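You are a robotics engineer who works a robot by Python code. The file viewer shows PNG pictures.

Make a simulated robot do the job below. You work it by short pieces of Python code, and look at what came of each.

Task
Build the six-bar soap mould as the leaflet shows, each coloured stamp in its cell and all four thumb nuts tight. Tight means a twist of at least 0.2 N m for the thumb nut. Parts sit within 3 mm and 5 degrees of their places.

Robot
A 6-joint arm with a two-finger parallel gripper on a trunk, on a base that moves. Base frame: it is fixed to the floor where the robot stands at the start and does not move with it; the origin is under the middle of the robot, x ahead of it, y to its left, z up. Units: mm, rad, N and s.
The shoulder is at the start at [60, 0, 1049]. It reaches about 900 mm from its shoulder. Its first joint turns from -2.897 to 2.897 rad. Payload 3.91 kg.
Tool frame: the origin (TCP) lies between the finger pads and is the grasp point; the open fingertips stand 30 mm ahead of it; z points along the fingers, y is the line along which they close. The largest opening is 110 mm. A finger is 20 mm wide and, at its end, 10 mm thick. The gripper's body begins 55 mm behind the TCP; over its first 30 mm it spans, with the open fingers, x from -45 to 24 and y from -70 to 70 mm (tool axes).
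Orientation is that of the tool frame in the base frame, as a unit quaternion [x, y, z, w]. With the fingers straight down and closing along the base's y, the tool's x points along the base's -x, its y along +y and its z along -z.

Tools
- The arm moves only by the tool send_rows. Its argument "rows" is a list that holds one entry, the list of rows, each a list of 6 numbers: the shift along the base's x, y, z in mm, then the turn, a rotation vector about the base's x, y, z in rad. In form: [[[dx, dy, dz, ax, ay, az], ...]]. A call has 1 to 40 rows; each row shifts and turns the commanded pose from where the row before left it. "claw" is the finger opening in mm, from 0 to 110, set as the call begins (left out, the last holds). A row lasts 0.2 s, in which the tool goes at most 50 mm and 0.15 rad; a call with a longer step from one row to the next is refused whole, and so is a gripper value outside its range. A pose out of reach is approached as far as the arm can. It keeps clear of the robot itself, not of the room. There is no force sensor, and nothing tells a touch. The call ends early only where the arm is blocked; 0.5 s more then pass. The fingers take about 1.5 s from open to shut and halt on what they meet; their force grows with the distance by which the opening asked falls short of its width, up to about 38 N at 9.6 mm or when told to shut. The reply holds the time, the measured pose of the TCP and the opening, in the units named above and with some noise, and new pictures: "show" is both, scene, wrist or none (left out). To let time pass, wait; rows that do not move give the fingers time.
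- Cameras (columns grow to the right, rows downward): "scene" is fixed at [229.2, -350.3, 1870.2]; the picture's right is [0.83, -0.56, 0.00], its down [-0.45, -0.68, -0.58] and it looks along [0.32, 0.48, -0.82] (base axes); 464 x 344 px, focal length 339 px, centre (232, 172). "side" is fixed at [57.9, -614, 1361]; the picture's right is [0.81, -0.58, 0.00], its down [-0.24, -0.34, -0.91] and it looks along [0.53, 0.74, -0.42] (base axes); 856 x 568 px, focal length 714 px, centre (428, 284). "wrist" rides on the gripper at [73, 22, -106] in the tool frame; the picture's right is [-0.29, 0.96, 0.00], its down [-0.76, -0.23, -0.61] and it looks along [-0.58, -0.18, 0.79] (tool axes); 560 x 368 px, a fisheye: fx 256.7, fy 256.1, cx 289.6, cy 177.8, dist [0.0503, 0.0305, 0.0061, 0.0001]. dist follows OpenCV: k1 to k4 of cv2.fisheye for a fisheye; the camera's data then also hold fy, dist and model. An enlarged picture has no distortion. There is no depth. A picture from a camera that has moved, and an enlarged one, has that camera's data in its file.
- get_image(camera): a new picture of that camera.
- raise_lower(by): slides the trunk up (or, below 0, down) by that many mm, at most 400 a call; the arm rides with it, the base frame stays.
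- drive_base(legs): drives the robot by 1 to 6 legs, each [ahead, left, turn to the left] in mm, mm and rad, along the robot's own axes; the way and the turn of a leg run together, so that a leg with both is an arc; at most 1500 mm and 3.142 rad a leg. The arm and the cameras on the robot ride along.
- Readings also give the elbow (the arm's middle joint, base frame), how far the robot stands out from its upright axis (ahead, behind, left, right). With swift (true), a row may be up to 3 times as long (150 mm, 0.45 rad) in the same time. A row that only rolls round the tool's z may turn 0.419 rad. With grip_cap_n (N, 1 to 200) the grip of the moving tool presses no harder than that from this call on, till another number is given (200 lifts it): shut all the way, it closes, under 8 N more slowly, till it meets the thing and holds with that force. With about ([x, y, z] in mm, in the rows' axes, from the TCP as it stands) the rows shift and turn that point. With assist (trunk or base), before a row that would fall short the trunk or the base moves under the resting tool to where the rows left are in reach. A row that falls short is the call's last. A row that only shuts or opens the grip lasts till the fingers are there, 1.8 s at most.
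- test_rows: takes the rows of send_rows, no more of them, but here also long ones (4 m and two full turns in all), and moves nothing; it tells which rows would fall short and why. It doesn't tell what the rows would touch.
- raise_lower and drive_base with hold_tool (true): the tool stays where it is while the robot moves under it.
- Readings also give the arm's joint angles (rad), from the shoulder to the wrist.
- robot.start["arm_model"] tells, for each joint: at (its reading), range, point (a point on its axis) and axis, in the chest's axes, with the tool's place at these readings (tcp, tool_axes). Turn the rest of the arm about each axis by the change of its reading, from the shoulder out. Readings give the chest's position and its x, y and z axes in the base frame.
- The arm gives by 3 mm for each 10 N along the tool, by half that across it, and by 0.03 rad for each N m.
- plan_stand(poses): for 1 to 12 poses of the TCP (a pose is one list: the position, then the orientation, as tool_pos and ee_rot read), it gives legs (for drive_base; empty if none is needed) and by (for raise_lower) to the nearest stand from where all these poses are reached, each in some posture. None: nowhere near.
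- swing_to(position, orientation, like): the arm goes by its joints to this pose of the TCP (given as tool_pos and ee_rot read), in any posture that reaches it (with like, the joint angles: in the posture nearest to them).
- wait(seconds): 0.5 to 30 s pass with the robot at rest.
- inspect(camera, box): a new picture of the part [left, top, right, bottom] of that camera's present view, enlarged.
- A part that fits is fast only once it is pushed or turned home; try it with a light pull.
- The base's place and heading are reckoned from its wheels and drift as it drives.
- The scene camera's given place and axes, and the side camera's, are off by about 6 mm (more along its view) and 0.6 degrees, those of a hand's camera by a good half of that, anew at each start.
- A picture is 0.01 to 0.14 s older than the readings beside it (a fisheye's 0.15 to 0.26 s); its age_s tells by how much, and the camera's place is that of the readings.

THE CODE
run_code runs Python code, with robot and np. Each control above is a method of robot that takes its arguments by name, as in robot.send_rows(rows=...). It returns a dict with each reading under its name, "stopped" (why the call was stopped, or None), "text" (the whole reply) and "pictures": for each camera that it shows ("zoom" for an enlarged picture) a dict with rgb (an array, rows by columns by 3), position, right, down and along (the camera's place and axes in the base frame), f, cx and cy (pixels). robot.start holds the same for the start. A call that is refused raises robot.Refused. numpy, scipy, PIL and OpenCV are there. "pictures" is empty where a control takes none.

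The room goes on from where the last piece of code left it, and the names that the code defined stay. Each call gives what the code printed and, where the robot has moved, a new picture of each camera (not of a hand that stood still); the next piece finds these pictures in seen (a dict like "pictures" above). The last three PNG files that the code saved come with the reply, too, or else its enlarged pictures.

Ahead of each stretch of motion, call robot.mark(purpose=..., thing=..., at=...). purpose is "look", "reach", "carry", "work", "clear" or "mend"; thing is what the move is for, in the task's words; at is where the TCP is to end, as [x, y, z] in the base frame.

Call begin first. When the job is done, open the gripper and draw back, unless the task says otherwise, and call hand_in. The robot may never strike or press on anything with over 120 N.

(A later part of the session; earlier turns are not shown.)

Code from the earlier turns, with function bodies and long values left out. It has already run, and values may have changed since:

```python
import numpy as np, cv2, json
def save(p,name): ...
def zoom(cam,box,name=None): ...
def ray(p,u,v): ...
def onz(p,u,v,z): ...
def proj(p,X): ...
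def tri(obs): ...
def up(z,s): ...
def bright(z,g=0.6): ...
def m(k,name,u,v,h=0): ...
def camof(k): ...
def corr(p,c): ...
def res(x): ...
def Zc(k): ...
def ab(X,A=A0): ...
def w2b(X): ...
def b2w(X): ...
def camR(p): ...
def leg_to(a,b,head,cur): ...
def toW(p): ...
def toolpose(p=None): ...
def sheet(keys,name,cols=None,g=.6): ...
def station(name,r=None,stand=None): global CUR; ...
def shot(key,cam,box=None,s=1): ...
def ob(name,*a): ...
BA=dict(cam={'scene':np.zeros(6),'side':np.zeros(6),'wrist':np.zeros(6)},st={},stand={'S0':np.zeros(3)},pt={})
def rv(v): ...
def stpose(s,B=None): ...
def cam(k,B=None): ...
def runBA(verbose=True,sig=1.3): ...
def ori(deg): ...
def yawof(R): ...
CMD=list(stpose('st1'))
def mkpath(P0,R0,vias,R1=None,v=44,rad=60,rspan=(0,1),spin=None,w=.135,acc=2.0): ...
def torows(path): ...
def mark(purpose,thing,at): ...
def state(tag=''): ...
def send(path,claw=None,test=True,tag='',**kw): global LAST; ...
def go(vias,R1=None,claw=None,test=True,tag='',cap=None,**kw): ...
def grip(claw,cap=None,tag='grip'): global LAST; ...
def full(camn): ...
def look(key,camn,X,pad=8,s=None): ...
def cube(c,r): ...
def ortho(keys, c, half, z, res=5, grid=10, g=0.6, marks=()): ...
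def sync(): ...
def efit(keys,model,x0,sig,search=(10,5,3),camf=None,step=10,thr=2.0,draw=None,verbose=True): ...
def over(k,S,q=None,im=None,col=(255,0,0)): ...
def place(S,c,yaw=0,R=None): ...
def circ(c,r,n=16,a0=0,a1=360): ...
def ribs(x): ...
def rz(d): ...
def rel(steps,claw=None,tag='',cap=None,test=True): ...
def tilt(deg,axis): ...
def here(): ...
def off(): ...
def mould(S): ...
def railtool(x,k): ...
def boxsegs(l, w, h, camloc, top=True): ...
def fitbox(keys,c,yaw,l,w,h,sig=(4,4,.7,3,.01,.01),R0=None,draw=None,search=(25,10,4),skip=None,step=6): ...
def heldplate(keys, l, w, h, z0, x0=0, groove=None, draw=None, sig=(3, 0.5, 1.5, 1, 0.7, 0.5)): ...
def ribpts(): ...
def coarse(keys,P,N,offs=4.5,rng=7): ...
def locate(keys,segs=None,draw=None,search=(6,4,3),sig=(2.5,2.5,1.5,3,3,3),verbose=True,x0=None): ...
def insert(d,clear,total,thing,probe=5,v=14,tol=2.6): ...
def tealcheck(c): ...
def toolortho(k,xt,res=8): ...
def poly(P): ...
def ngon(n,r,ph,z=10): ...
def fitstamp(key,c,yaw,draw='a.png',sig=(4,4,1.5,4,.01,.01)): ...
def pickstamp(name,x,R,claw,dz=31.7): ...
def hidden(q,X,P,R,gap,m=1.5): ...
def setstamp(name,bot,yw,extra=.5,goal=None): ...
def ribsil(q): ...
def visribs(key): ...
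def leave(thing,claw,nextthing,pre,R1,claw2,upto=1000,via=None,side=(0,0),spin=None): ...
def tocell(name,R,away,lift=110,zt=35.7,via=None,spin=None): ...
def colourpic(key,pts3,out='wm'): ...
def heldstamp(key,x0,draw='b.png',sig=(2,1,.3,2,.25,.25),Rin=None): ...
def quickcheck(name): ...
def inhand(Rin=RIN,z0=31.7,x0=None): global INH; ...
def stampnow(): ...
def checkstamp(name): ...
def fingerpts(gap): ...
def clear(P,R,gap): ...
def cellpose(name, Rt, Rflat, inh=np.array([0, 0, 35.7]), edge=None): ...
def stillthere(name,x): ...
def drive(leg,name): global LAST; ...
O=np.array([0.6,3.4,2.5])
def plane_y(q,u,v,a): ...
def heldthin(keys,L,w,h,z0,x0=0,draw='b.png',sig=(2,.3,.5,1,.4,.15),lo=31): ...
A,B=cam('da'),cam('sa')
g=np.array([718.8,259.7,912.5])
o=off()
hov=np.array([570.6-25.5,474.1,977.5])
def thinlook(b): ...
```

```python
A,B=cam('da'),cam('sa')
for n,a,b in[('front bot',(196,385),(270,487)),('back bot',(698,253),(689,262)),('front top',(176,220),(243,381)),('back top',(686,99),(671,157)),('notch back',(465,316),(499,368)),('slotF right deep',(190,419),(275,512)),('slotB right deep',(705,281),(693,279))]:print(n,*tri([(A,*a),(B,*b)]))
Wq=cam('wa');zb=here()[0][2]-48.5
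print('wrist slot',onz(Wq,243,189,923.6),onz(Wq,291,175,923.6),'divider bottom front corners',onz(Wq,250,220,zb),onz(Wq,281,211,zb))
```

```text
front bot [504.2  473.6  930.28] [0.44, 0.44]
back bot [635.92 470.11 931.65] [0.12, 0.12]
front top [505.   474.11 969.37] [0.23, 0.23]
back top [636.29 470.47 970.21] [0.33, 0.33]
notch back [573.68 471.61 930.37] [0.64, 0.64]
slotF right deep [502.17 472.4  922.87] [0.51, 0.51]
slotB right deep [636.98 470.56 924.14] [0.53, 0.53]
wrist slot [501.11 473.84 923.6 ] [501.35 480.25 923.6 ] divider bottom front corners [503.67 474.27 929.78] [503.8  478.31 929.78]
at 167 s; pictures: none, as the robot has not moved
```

```python
insert((.7,.25,.3),6.9,49.3,'first cross divider',probe=7,v=12)
look('sa','scene',cube([569.6,449,910],[70,85,15]));sheet(['sa'],'c.png')
```

```text
st85 t 167.8 pos [545.36 475.46 964.92] -cmd [-1.04 -2.29 -1.18] rot-cmd mrad [ 4.13  7.63 -4.56] yaw -0.21 gap 3.8 q [-0.18  0.13  0.    2.16  0.01  0.86  0.17] stopped: None
sank 13.4 of 13.9
 st86 t 169.0 pos [546.7  474.15 929.35] -cmd [ 0.3  -3.6  -1.35] rot-cmd mrad [4.13 6.97 0.74] yaw 0.09 gap 3.8 q [-0.17  0.24  0.    2.2   0.01  0.71  0.17] stopped: None
total sank 48.9 of 49.3
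at 169 s; pictures: scene, wrist, side, c.png
```

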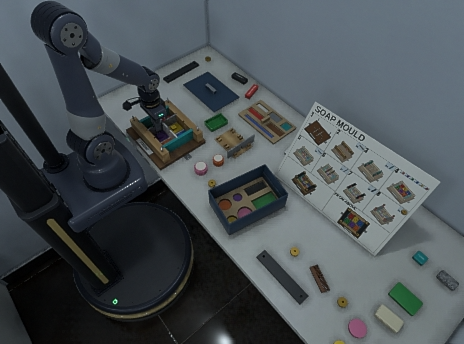

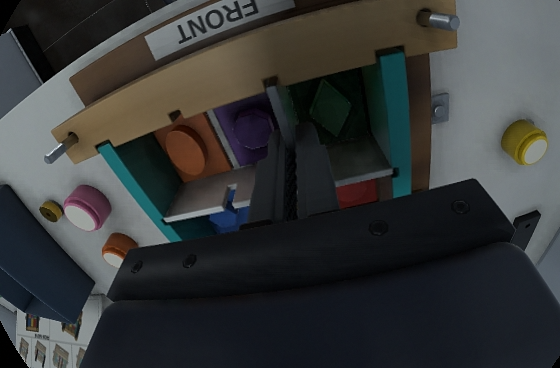

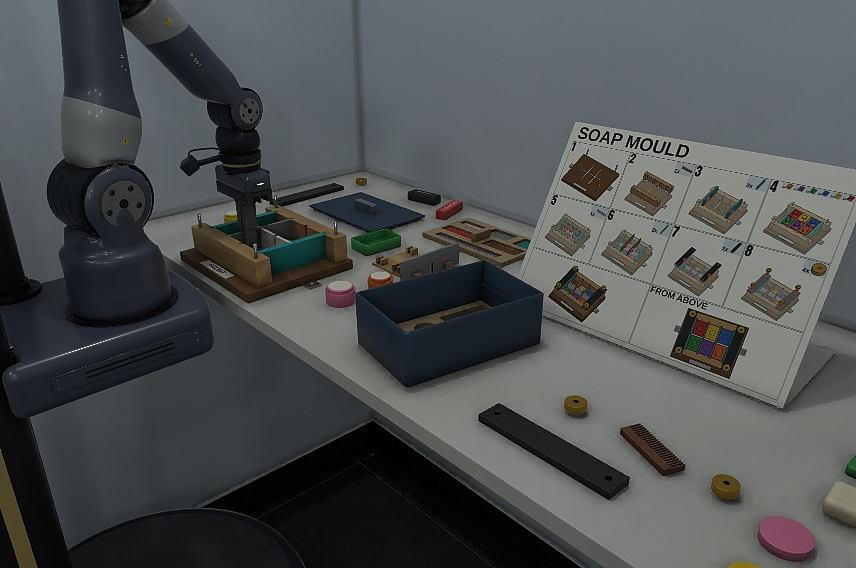

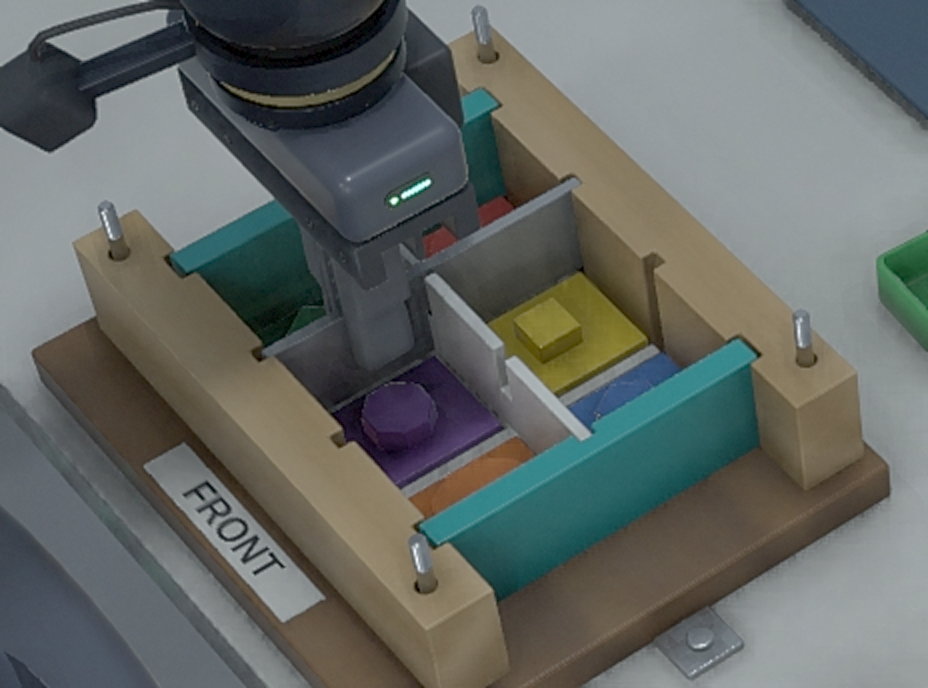

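```python
leave('first cross divider',18,'second cross divider',np.array([718.8,214.6,960.]),ori(0),22,upto=998)
look('wa','wrist',cube([705,214.5,885],[35,15,22]));look('wb','wrist',cube([775,214.5,885],[40,15,22]))
look('sa','scene',cube([569.6,449,915],[70,85,10]));look('da','side',cube([569.6,449,915],[70,85,10]));sheet(['sa'],'c.png');sheet(['da'],'b.png')
sheet([ortho(['wa','wb'],[741,215],[80,20],903,res=5,g=.6)],'a.png')
```

```text
grip st87 t 169.6 pos [547.55 474.69 927.97] -cmd [ 1.15 -3.06 -2.73] rot-cmd mrad [-0.09 -0.76  0.29] yaw 0.07 gap 17.8 q [-0.18  0.24  0.    2.2  -0.    0.7   0.18] stopped: None
 st88 t 173.1 pos [717.92 216.63 959.63] -cmd [-1.48 -1.37 -2.87] rot-cmd mrad [ 4.66  2.19 -0.67] yaw -0.04 gap 17.8 q [ 0.47  0.64  0.    1.46  0.    1.05 -0.48] stopped: None
at 173 s; pictures: scene, wrist, side, c.png, b.png, a.png
```

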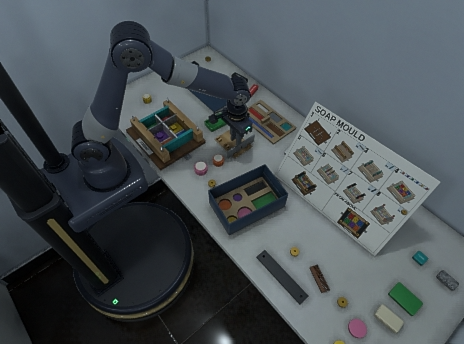

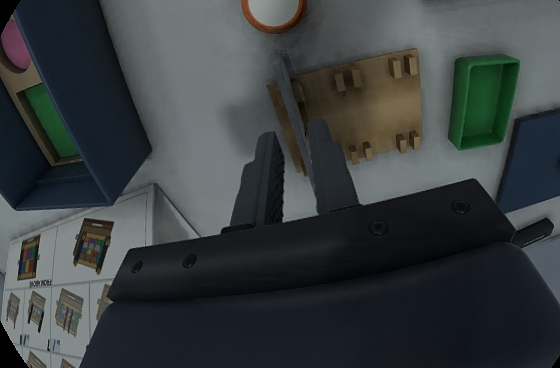

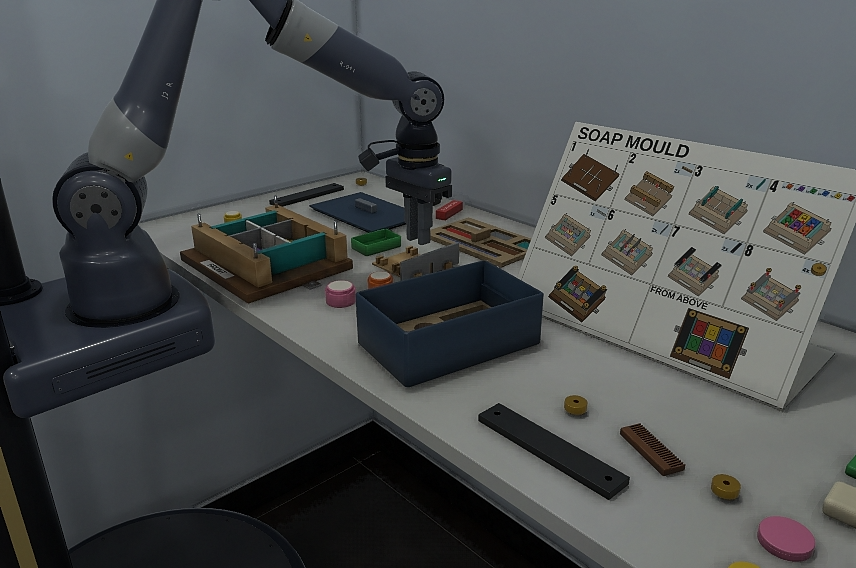

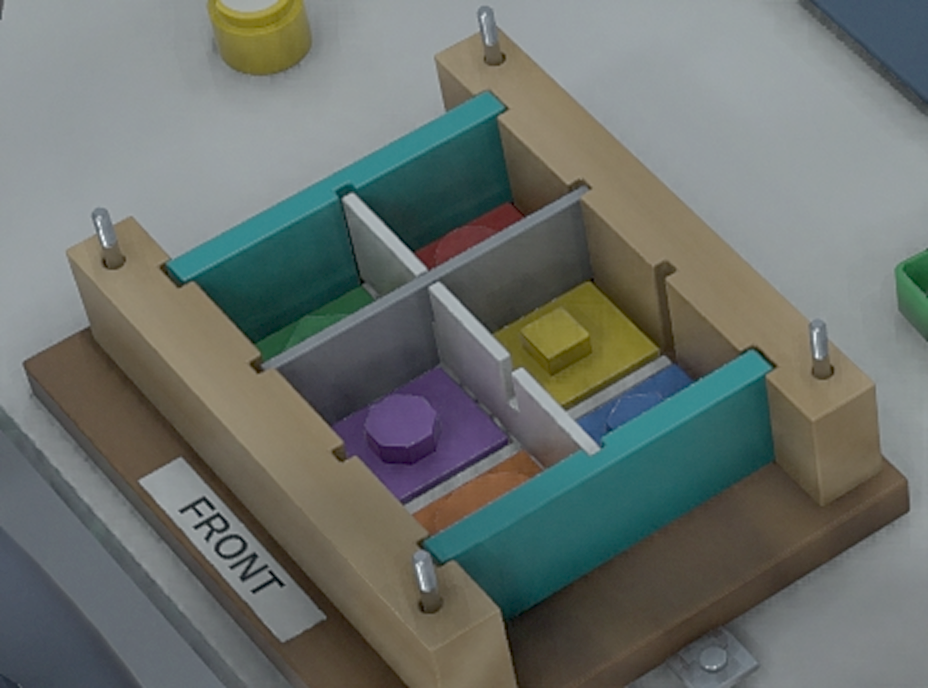

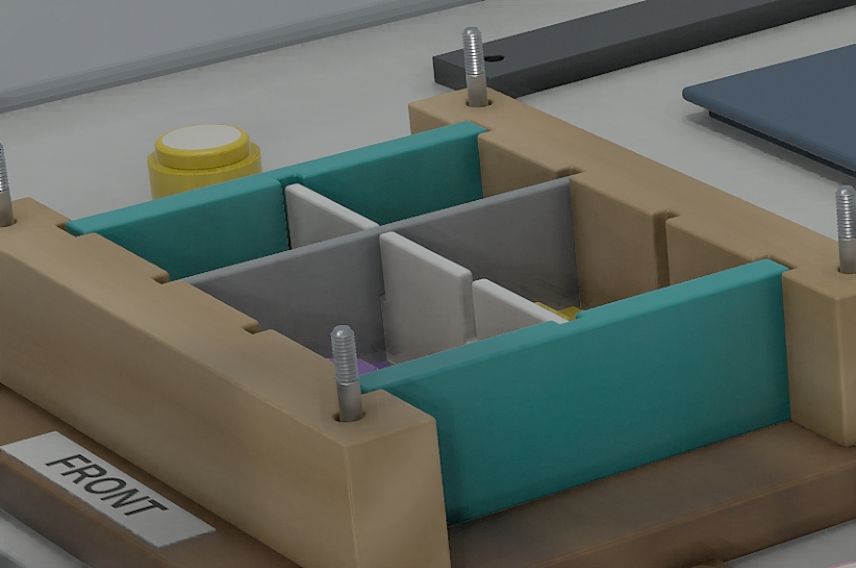

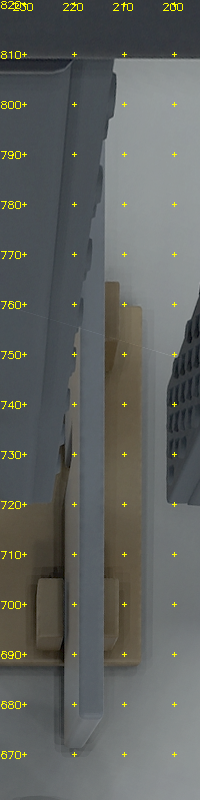

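```python
g=np.array([718.3,216.4,912.5]);o=off()
mark('reach','second cross divider',g)
go([g+o+[0,0,30],g+o],ori(0),claw=21.5,v=25,rad=20)
shot('wa','wrist',[225,30,335,140]);sheet([ortho(['wa'],[700,216],[35,20],903,res=6,g=.6)],'a.png')
```

```text
st89 t 174.3 pos [718.48 215.07 911.47] -cmd [-1.3  -2.71 -3.9 ] rot-cmd mrad [ 4.67  3.77 -0.39] yaw -0.02 gap 21.9 q [ 0.47  0.72  0.    1.49  0.    0.94 -0.48] stopped: None
at 174 s; pictures: scene, wrist, side, a.png
```

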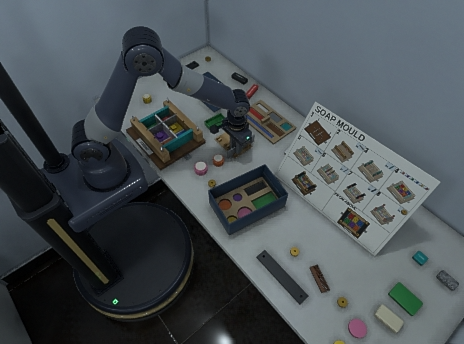

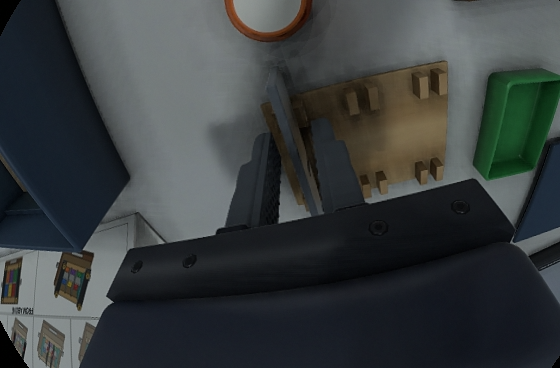

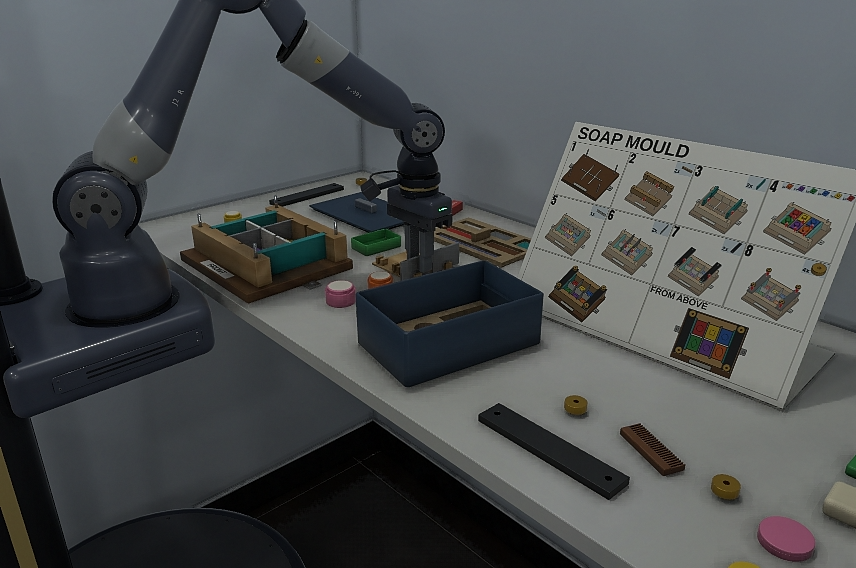

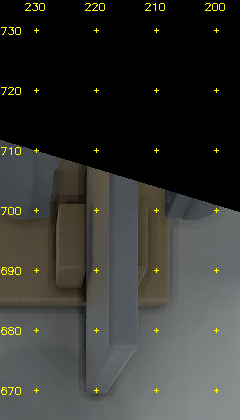

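```python
grip(0)
hov=np.array([570.3-25,423.5,976.5])
mark('carry','second cross divider',hov)
go([CMD[0]+[0,0,112],hov+O+[6,-8,46],hov+O],ori(0),rad=40,rspan=(.2,.85))
thinlook(423.5)
```

```text
grip st90 t 175.1 pos [720.06 215.02 913.02] -cmd [ 0.29 -2.75 -2.35] rot-cmd mrad [ 4.38  2.55 -0.3 ] yaw -0.02 gap 4.2 q [ 0.47  0.72  0.    1.48  0.    0.94 -0.48] stopped: None
 st91 t 178.3 pos [547.07 422.74 975.35] -cmd [ 1.17 -4.16 -3.65] rot-cmd mrad [4.19 2.86 0.33] yaw 0.02 gap 4.2 q [ 0.03  0.09  0.    2.15  0.01  0.9  -0.04] stopped: None
at 178 s; pictures: scene, wrist, side, a.png, b.png, c.png
```

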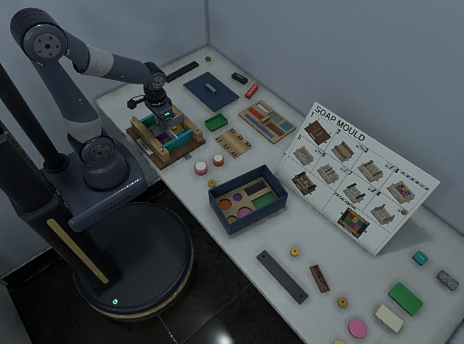

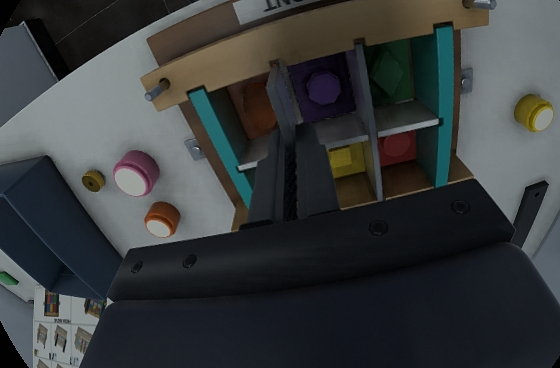

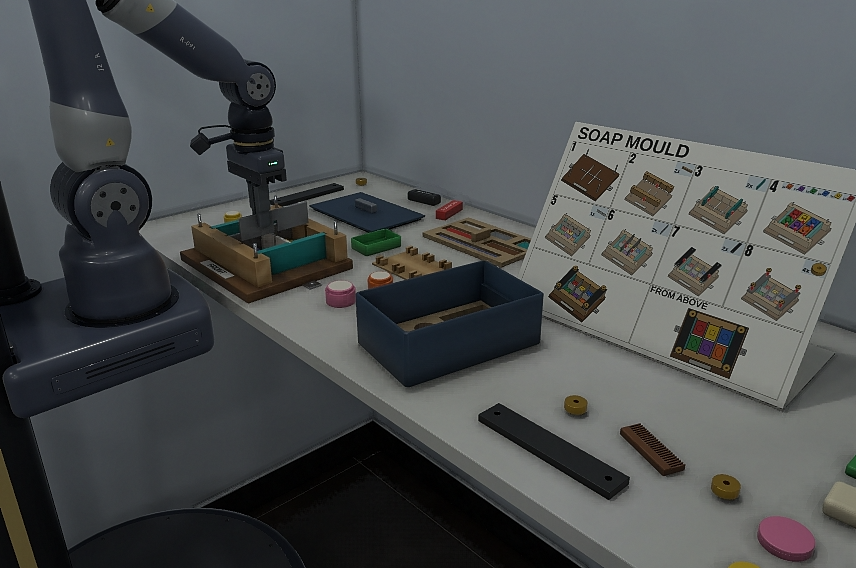

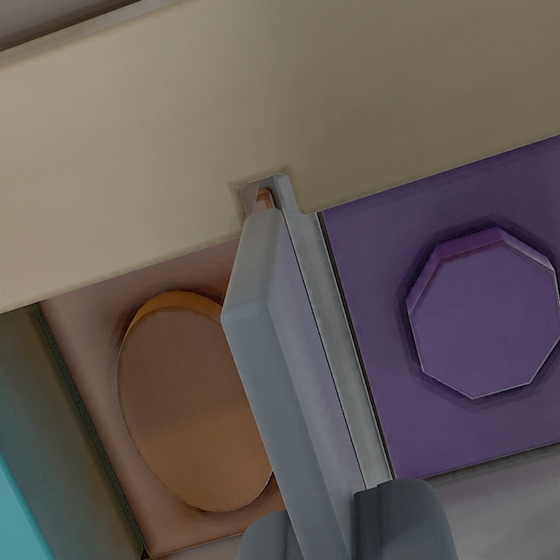

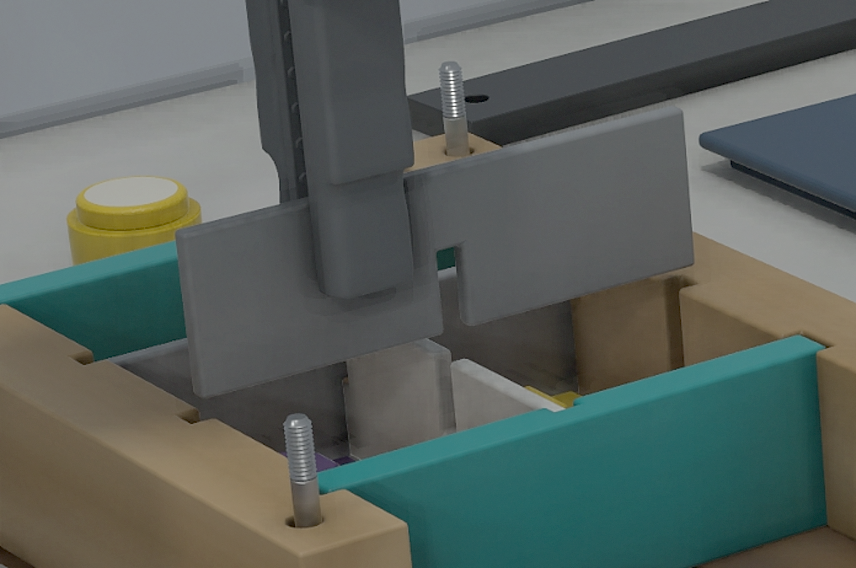

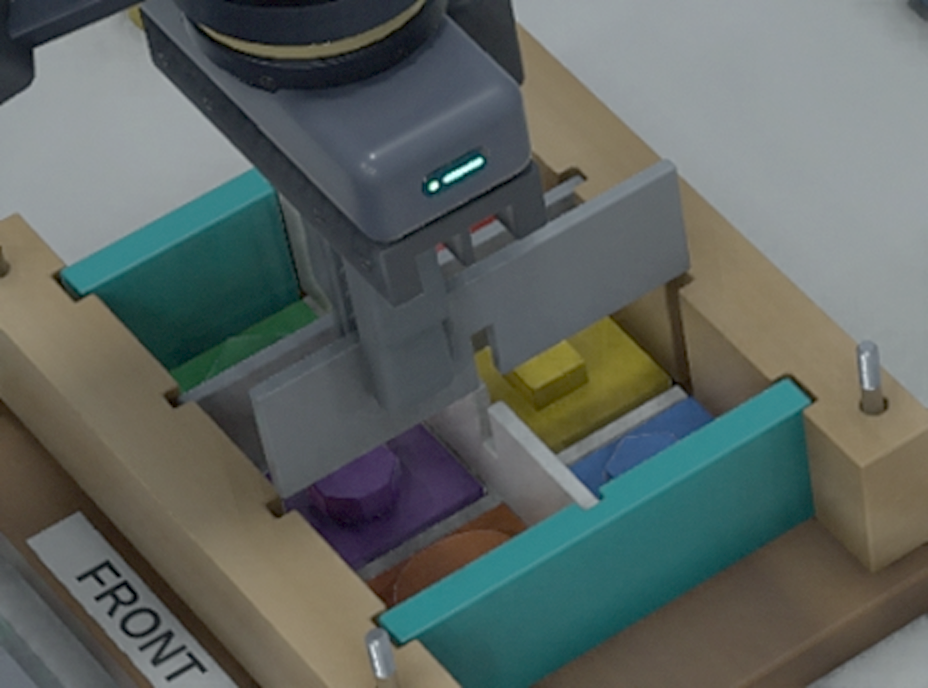

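```python
A,B=cam('da'),cam('sa')
for n,a,b in[('front bot',(202,399),(282,501)),('back bot',(695,264),(691,270)),('front top',(184,237),(255,398)),('back top',(683,110),(676,165)),('notch back',(466,327),(504,380))]:print(n,*tri([(A,*a),(B,*b)]))
print('equal z',onz(B,282,501,928),onz(B,691,270,928),'slots',onz(B,277,517,923.6),onz(B,693,278,923.6))
Wq=cam('wa');zb=here()[0][2]-48
print('wrist slot',onz(Wq,240,186,923.6),onz(Wq,288,172,923.6),'divider bottom front corners',onz(Wq,248,215,zb),onz(Wq,280,207,zb))
```

```text
front bot [504.25 420.05 928.48] [0.22, 0.22]
back bot [636.24 418.7  928.89] [0.17, 0.17]
front top [505.24 421.78 966.6 ] [0.43, 0.43]
back top [637.31 420.38 967.18] [0.15, 0.15]
notch back [573.05 418.32 928.84] [0.53, 0.53]
equal z [504.23 420.58 928.  ] [636.54 419.55 928.  ] slots [501.66 420.42 923.6 ] [637.31 420.45 923.6 ]
wrist slot [502.97 420.99 923.6 ] [503.18 427.27 923.6 ] divider bottom front corners [505.74 421.32 927.35] [506.01 425.42 927.35]
at 178 s; pictures: none, as the robot has not moved
```

```python
insert((.3,1.35,.35),4.9,47.4,'second cross divider',probe=7,v=12)
look('sa','scene',cube([569.6,449,910],[70,85,15]));sheet(['sa'],'c.png')
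print(BA['pt']['bar1h1'],BA['pt']['bar1h2'],BA['pt']['bar2h1'],BA['pt']['bar2h2'])
```

```text
st92 t 179.4 pos [545.49 425.2  964.65] -cmd [-0.71 -3.05 -2.45] rot-cmd mrad [ 3.57  3.06 -6.22] yaw -0.01 gap 4.2 q [ 0.02  0.12  0.    2.17  0.01  0.85 -0.03] stopped: None
sank 10.7 of 11.9
 st93 t 180.6 pos [546.29 424.46 929.76] -cmd [ 0.09 -3.79 -1.84] rot-cmd mrad [ 4.67  2.59 -5.42] yaw 0.04 gap 4.2 q [ 0.02  0.22  0.    2.21  0.01  0.7  -0.03] stopped: None
total sank 45.6 of 47.4
[757.53 724.9  870.94] [912.08 732.52 870.93] [ 516.3  -150.62  871.01] [ 515.97 -306.36  871.  ]
at 181 s; pictures: scene, wrist, side, c.png
```

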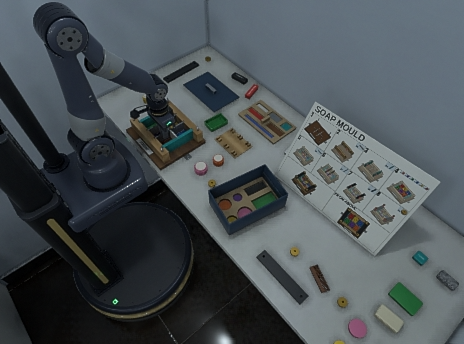

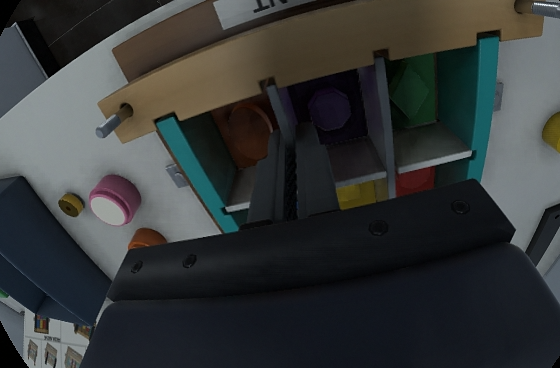

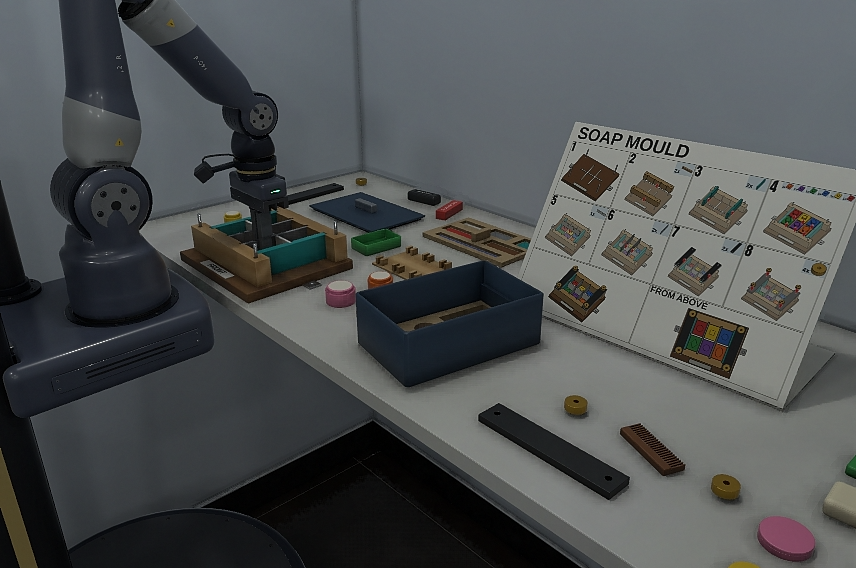

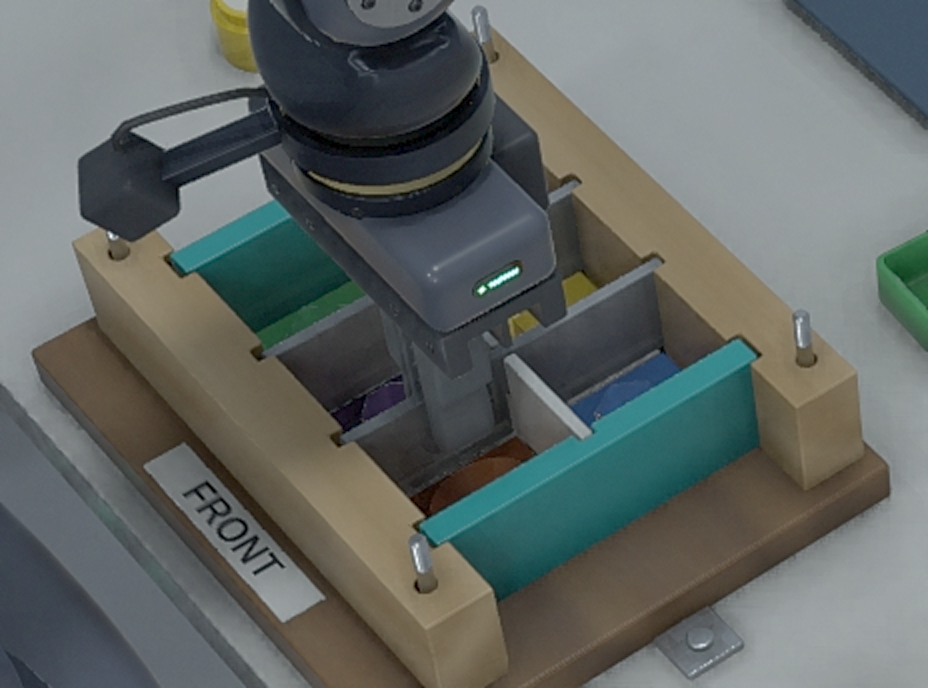

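```python
leave('second cross divider',18,'left clamp bar',np.array([835.5,733,935.]),ori(2.8),50,upto=998)
def fitbar(c,yaw,draw='a.png'):
    d=rz(yaw).apply([1,0,0])
    look('wa','wrist',np.r_[cube(np.r_[c[:2],866]-d*72,[20,20,5]),cube(np.r_[c[:2],866]-d*20,[20,20,5])],pad=3);look('wb','wrist',np.r_[cube(np.r_[c[:2],866]+d*72,[20,20,5]),cube(np.r_[c[:2],866]+d*10,[20,20,5])],pad=3)
    return fitbox(['wa','wb'],[c[0],c[1],871.2],yaw,182,34,9.7,sig=(4,4,.5,2,2,1),draw=draw,search=(25,10,4,3))
x=fitbar([835.5,733],2.8)
sheet([ortho(['wa','wb'],x[:2],[100,25],871.2,res=5,g=.45)],'b.png')
look('sa','scene',cube([569.6,449,915],[70,85,10]));look('da','side',cube([569.6,449,915],[70,85,10]));sheet(['da'],'c.png')
```

```text
grip st94 t 181.2 pos [546.26 424.6  929.73] -cmd [ 0.06 -3.65 -1.87] rot-cmd mrad [5.37 1.98 2.83] yaw 0.51 gap 17.7 q [ 0.02  0.23  0.    2.21  0.01  0.7  -0.04] stopped: None
 st95 t 184.7 pos [837.52 733.88 935.04] -cmd [ 1.42 -2.52 -2.46] rot-cmd mrad [2.32 3.57 1.77] yaw 2.90 gap 17.7 q [-0.52  1.04  0.    0.79  0.    1.31  0.46] stopped: None
fit [844.44 734.88 871.41   3.22 183.13  35.3 ] sd [1.09 0.07 0.49 0.02 1.94 0.11] n 293 inl 0.95
at 185 s; pictures: scene, wrist, side, a.png, b.png, c.png
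```

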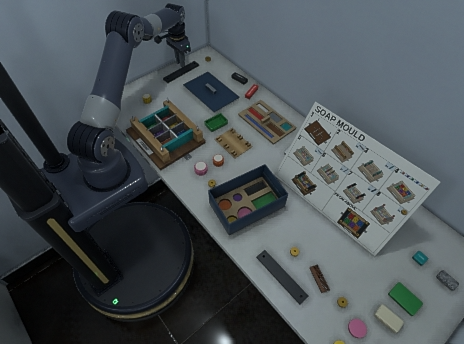

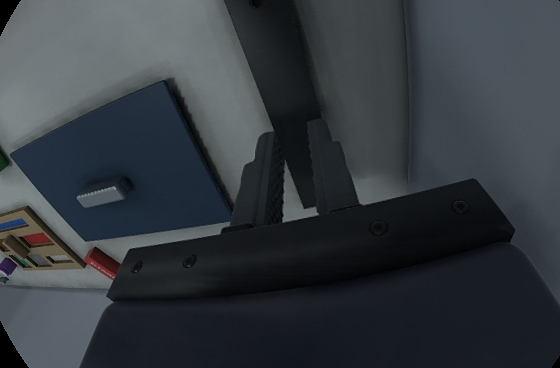

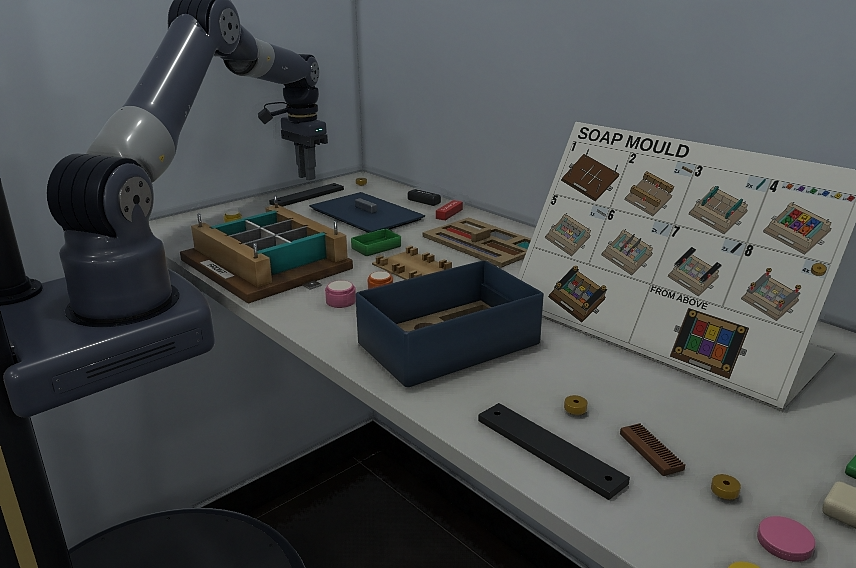

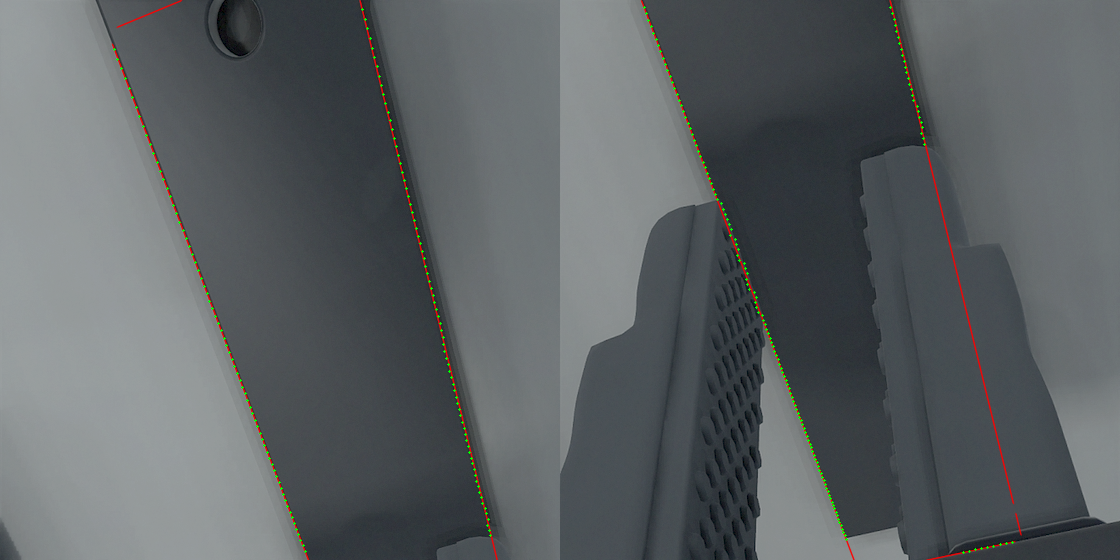

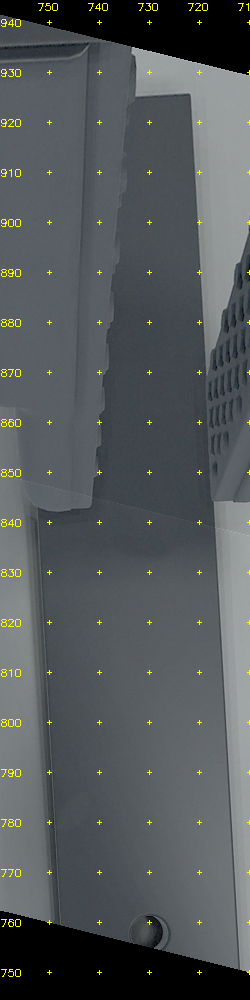

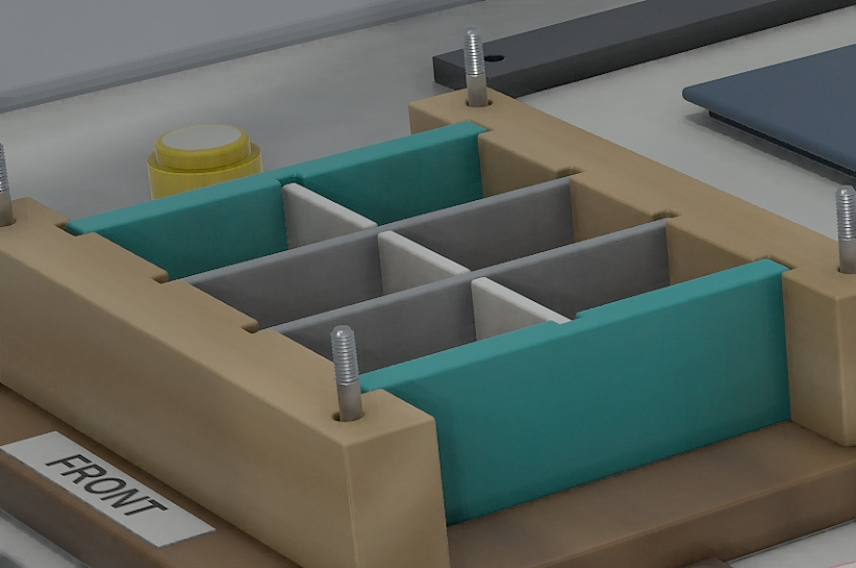

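```python
g=np.array([757.8,730.0,893.3])+rz(3.2).apply([69,0,0]);o=off()
mark('reach','left clamp bar',g)
go([g+o+[0,0,25],g+o],ori(3.1),claw=50,v=10,rad=12)
shot('wa','wrist',[200,0,340,130]);sheet([ortho(['wa'],[785,732],[45,28],871.2,res=5,g=.45)],'b.png')
```

```text
st96 t 187.2 pos [824.99 734.11 892.54] -cmd [-0.28 -2.26 -3.22] rot-cmd mrad [ 2.23  4.12 -4.82] yaw 2.82 gap 49.7 q [-0.53  1.07  0.    0.88  0.    1.2   0.47] stopped: None
at 187 s; pictures: scene, wrist, side, b.png
```

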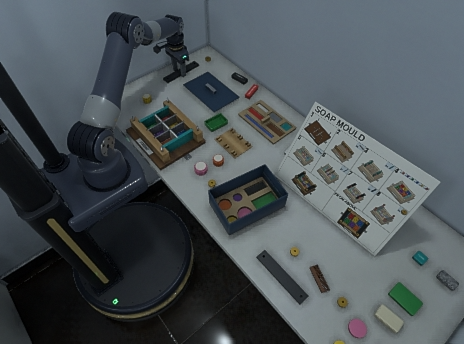

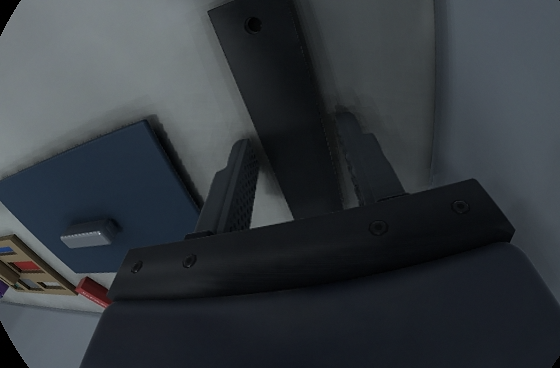

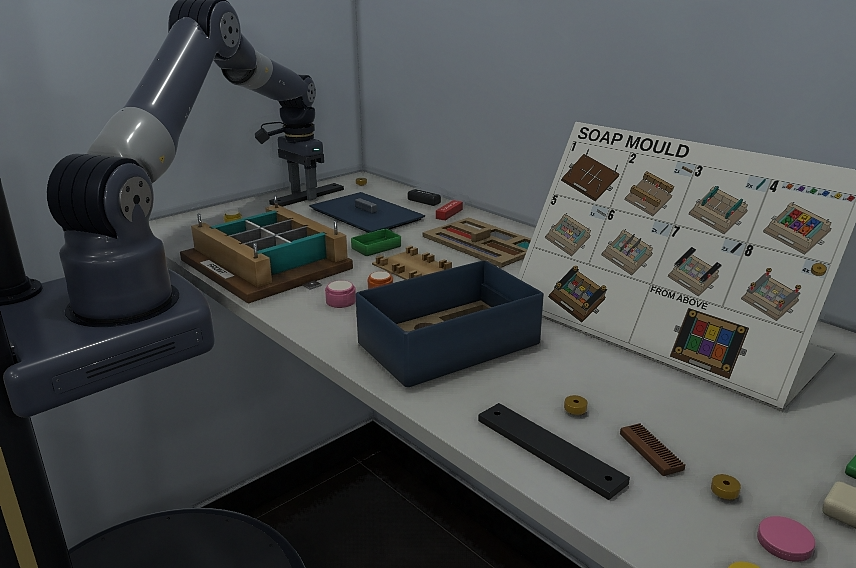

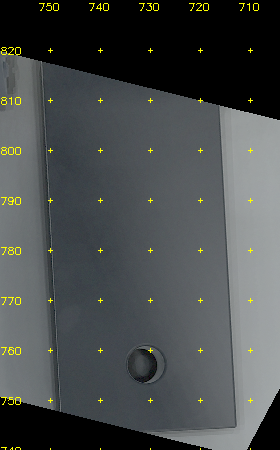

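```python
grip(0)
hov=np.array([560.1,546.4,984.3])
mark('carry','left clamp bar',hov)
go([CMD[0]+[0,0,125],hov+O+[12,10,35],hov+O],ori(0),rad=45,rspan=(.2,.85))
def barlook(b):
    shot('wa','wrist',[215,0,295,70]);shot('wb','wrist',[200,0,360,150])
    look('da','side',cube([569.6,b,950],[92,18,15]));look('sa','scene',cube([569.6,b,950],[92,18,15]))
    sheet(['wa','wb'],'a.png',g=.45);sheet(['da'],'b.png',g=.5);sheet(['sa'],'c.png',g=.5)
barlook(546.4)
```

```text
grip st97 t 188.0 pos [825.71 733.15 892.97] -cmd [ 0.44 -3.22 -2.79] rot-cmd mrad [ 6.63  3.46 -4.4 ] yaw 2.85 gap 35.1 q [-0.52  1.06  0.    0.89  0.01  1.19  0.47] stopped: None
 st98 t 191.7 pos [560.66 546.69 984.45] -cmd [-0.04 -3.11 -2.35] rot-cmd mrad [ 0.82  2.62 -1.92] yaw -0.11 gap 35.1 q [-0.42  0.17  0.    2.03  0.    0.94  0.42] stopped: None
at 192 s; pictures: scene, wrist, side, a.png, b.png, c.png
```

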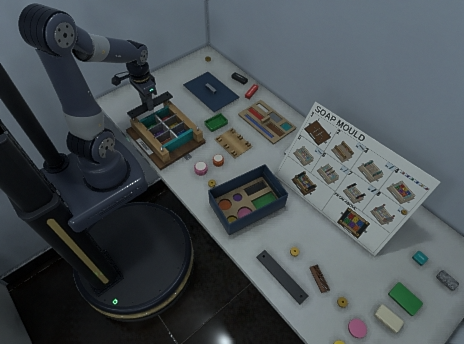

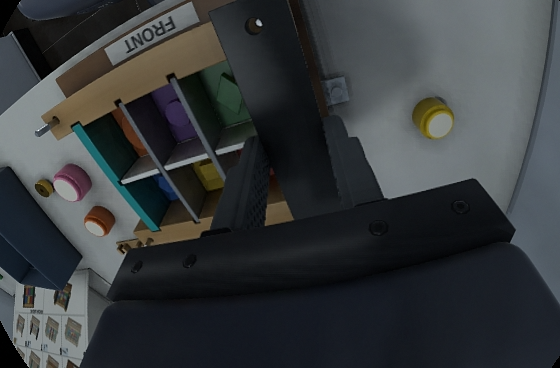

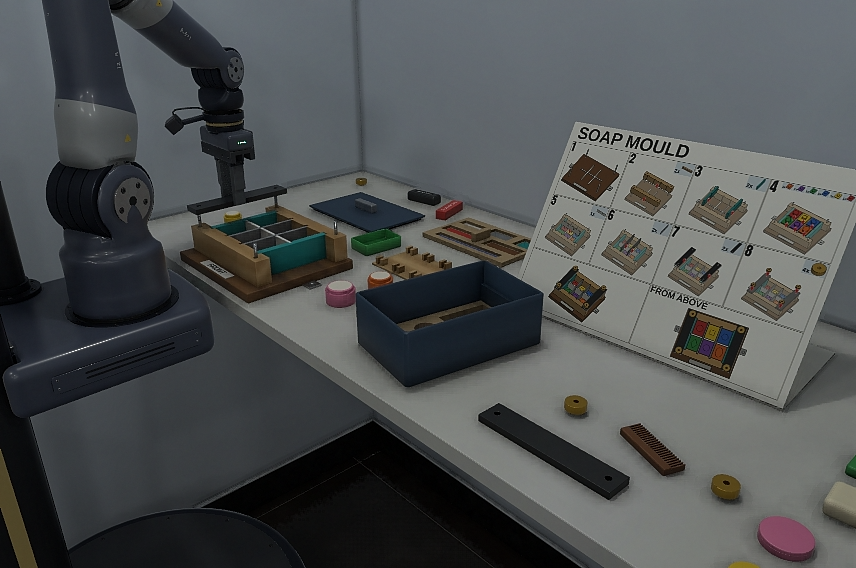

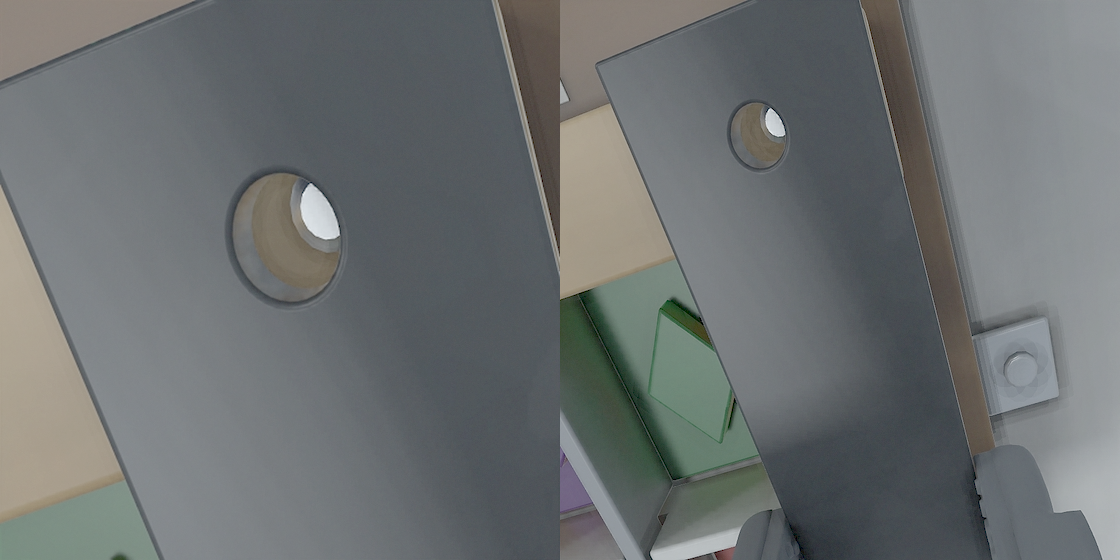

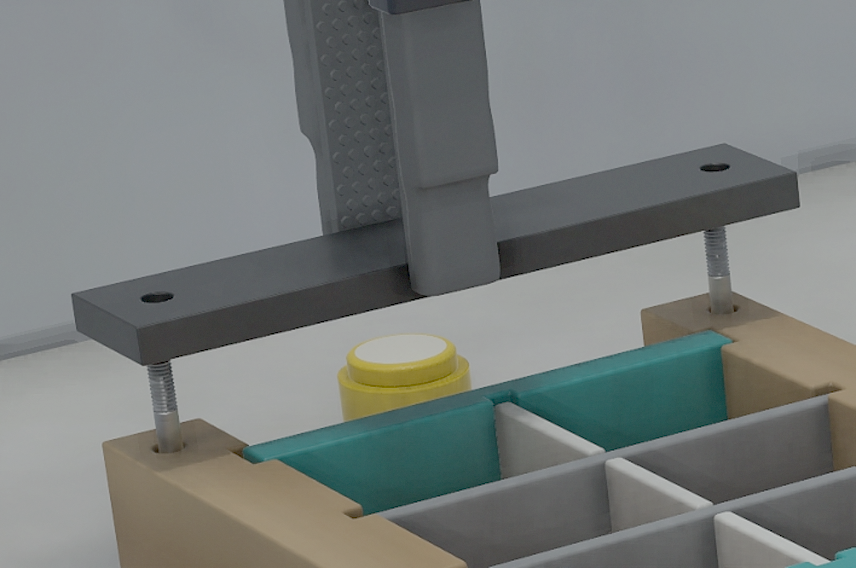

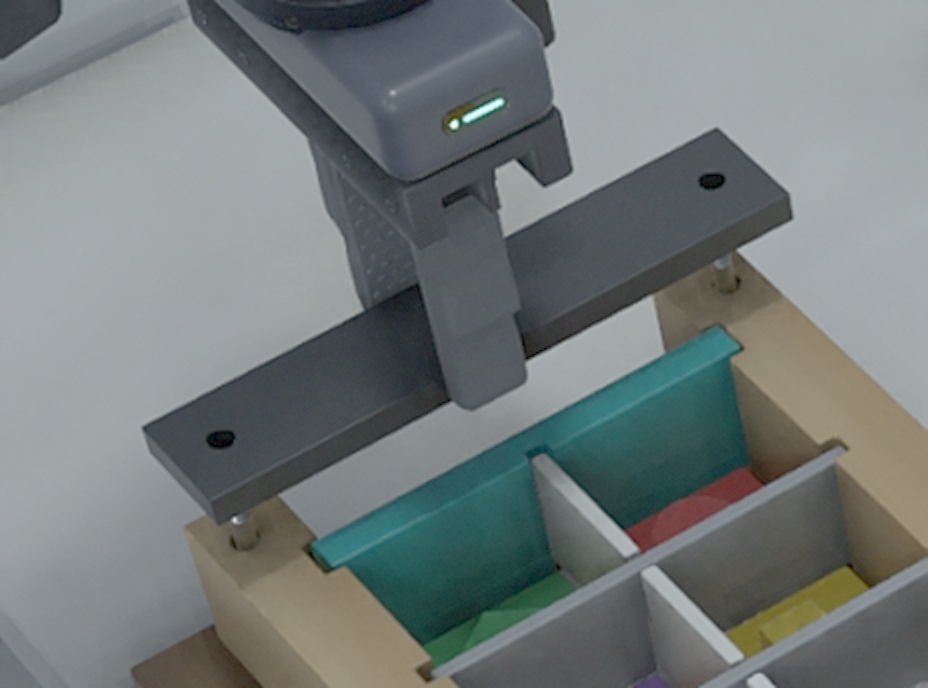

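```python
A,B=cam('da'),cam('sa')
hf,e1=tri([(A,157,297),(B,220,439)]);hb,e2=tri([(A,715,167),(B,711,181)]);print(hf,hb,e1,e2)
Wq=cam('wa');print('wrist hole',onz(Wq,287,237,hf[2]),'stud',onz(Wq,330,205,947.4))
print('studs',BA['pt']['FLtop'],BA['pt']['BLtop'])
```

```text
[492.94 544.73 962.4 ] [648.35 544.43 962.68] [0.18, 0.18] [0.25, 0.25]
wrist hole [493.1  546.98 962.4 ] stud [492.53 548.73 947.4 ]
studs [492.18 546.78 947.36] [647.57 545.73 947.46]
at 192 s; pictures: none, as the robot has not moved
```

```python
insert((-.65,1.75,0),5,28.6,'left clamp bar',probe=5,v=10)
look('da','side',cube([569.6,546,935],[92,18,15]));sheet(['da'],'b.png',g=.5)
```

```text
st99 t 192.8 pos [560.08 549.27 975.01] -cmd [ 0.03 -2.28 -1.79] rot-cmd mrad [ 0.16  2.39 -3.51] yaw -0.20 gap 35.1 q [-0.43  0.2   0.    2.05  0.    0.9   0.43] stopped: None
sank 9.4 of 10.0
 st100 t 193.9 pos [560.   548.81 956.59] -cmd [-0.05 -2.74 -1.61] rot-cmd mrad [ 1.51 10.78 -3.79] yaw -0.22 gap 35.1 q [-0.43  0.24  0.    2.06  0.01  0.85  0.42] stopped: None
total sank 27.9 of 28.6
at 194 s; pictures: scene, wrist, side, b.png
```

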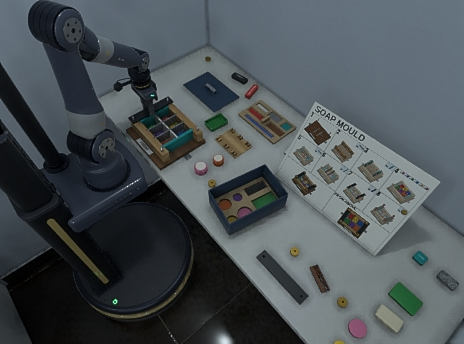

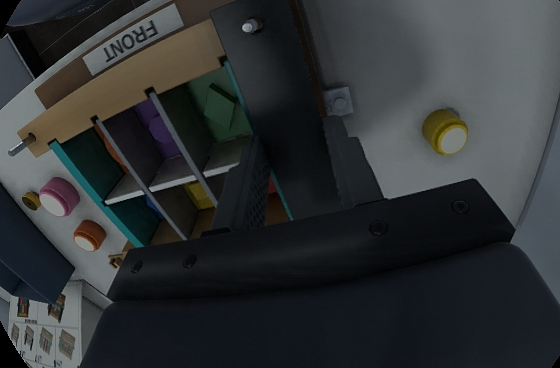

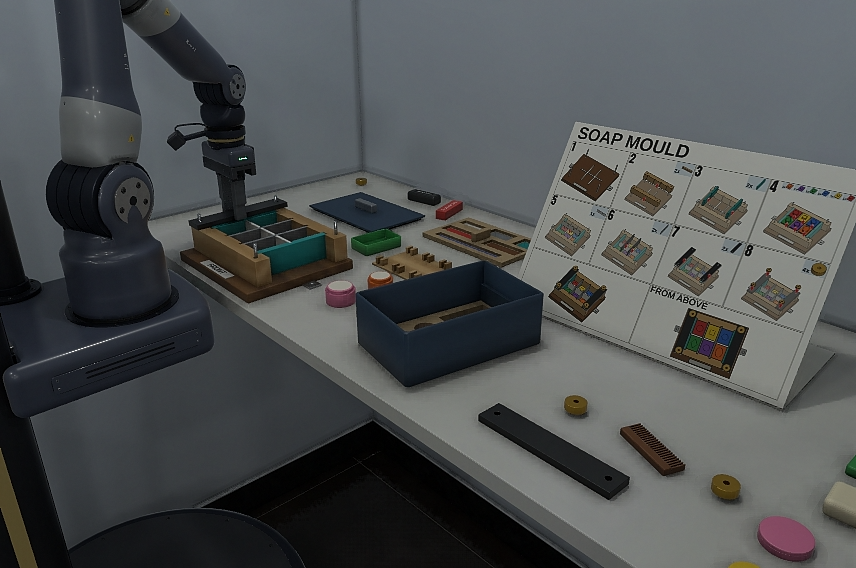

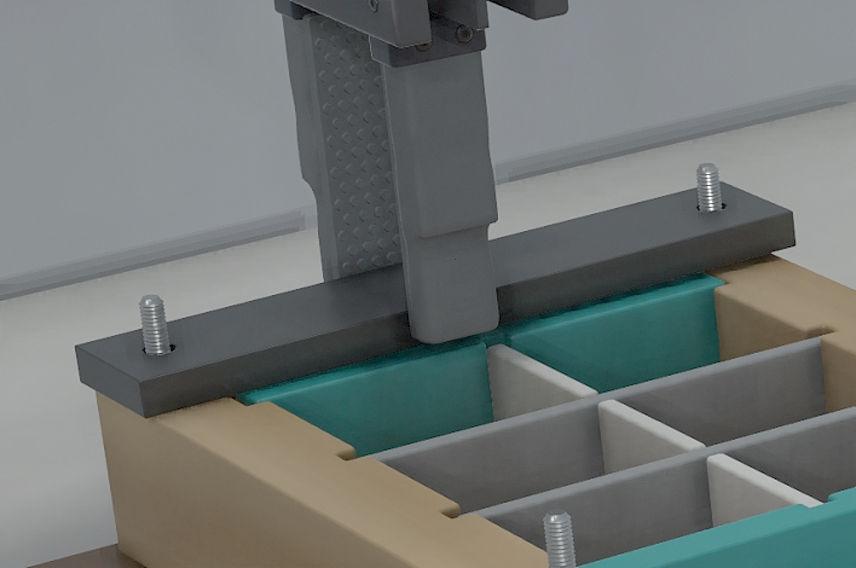

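```python
O=np.array([0.5,3.0,2.4])
mark('clear','left clamp bar',CMD[0]+[0,0,55]);grip(48)
pre=np.array([516.2,-217,922.]);mark('reach','right clamp bar',pre)
go([CMD[0]+[0,0,65],[570,200,1020],[522,-150,1010],pre+O],ori(-90),rad=60,rspan=(.1,.8))
look('wa','wrist',np.r_[cube([516,-150,866],[20,20,5]),cube([516,-215,866],[20,20,5])],pad=3);look('wb','wrist',np.r_[cube([516,-290,866],[20,20,5]),cube([516,-230,866],[20,20,5])],pad=3)
sheet([ortho(['wa','wb'],[516,-228],[28,100],871.2,res=5,g=.45)],'b.png')
look('da','side',cube([569.6,546,935],[92,18,15]));sheet(['da'],'c.png',g=.5)
```

```text
grip st101 t 194.5 pos [560.43 550.09 955.84] -cmd [ 0.38 -1.46 -2.36] rot-cmd mrad [ 0.62  1.44 -3.58] yaw -0.21 gap 48.3 q [-0.43  0.24  0.    2.07  0.    0.83  0.43] stopped: None
 st102 t 200.0 pos [ 516.35 -216.76  922.16] -cmd [-0.35 -2.76 -2.24] rot-cmd mrad [ 1.93 -2.55  1.45] yaw -89.92 gap 48.3 q [1.25 1.33 0.   0.26 0.   1.55 0.32] stopped: None
at 200 s; pictures: scene, wrist, side, b.png, c.png
```

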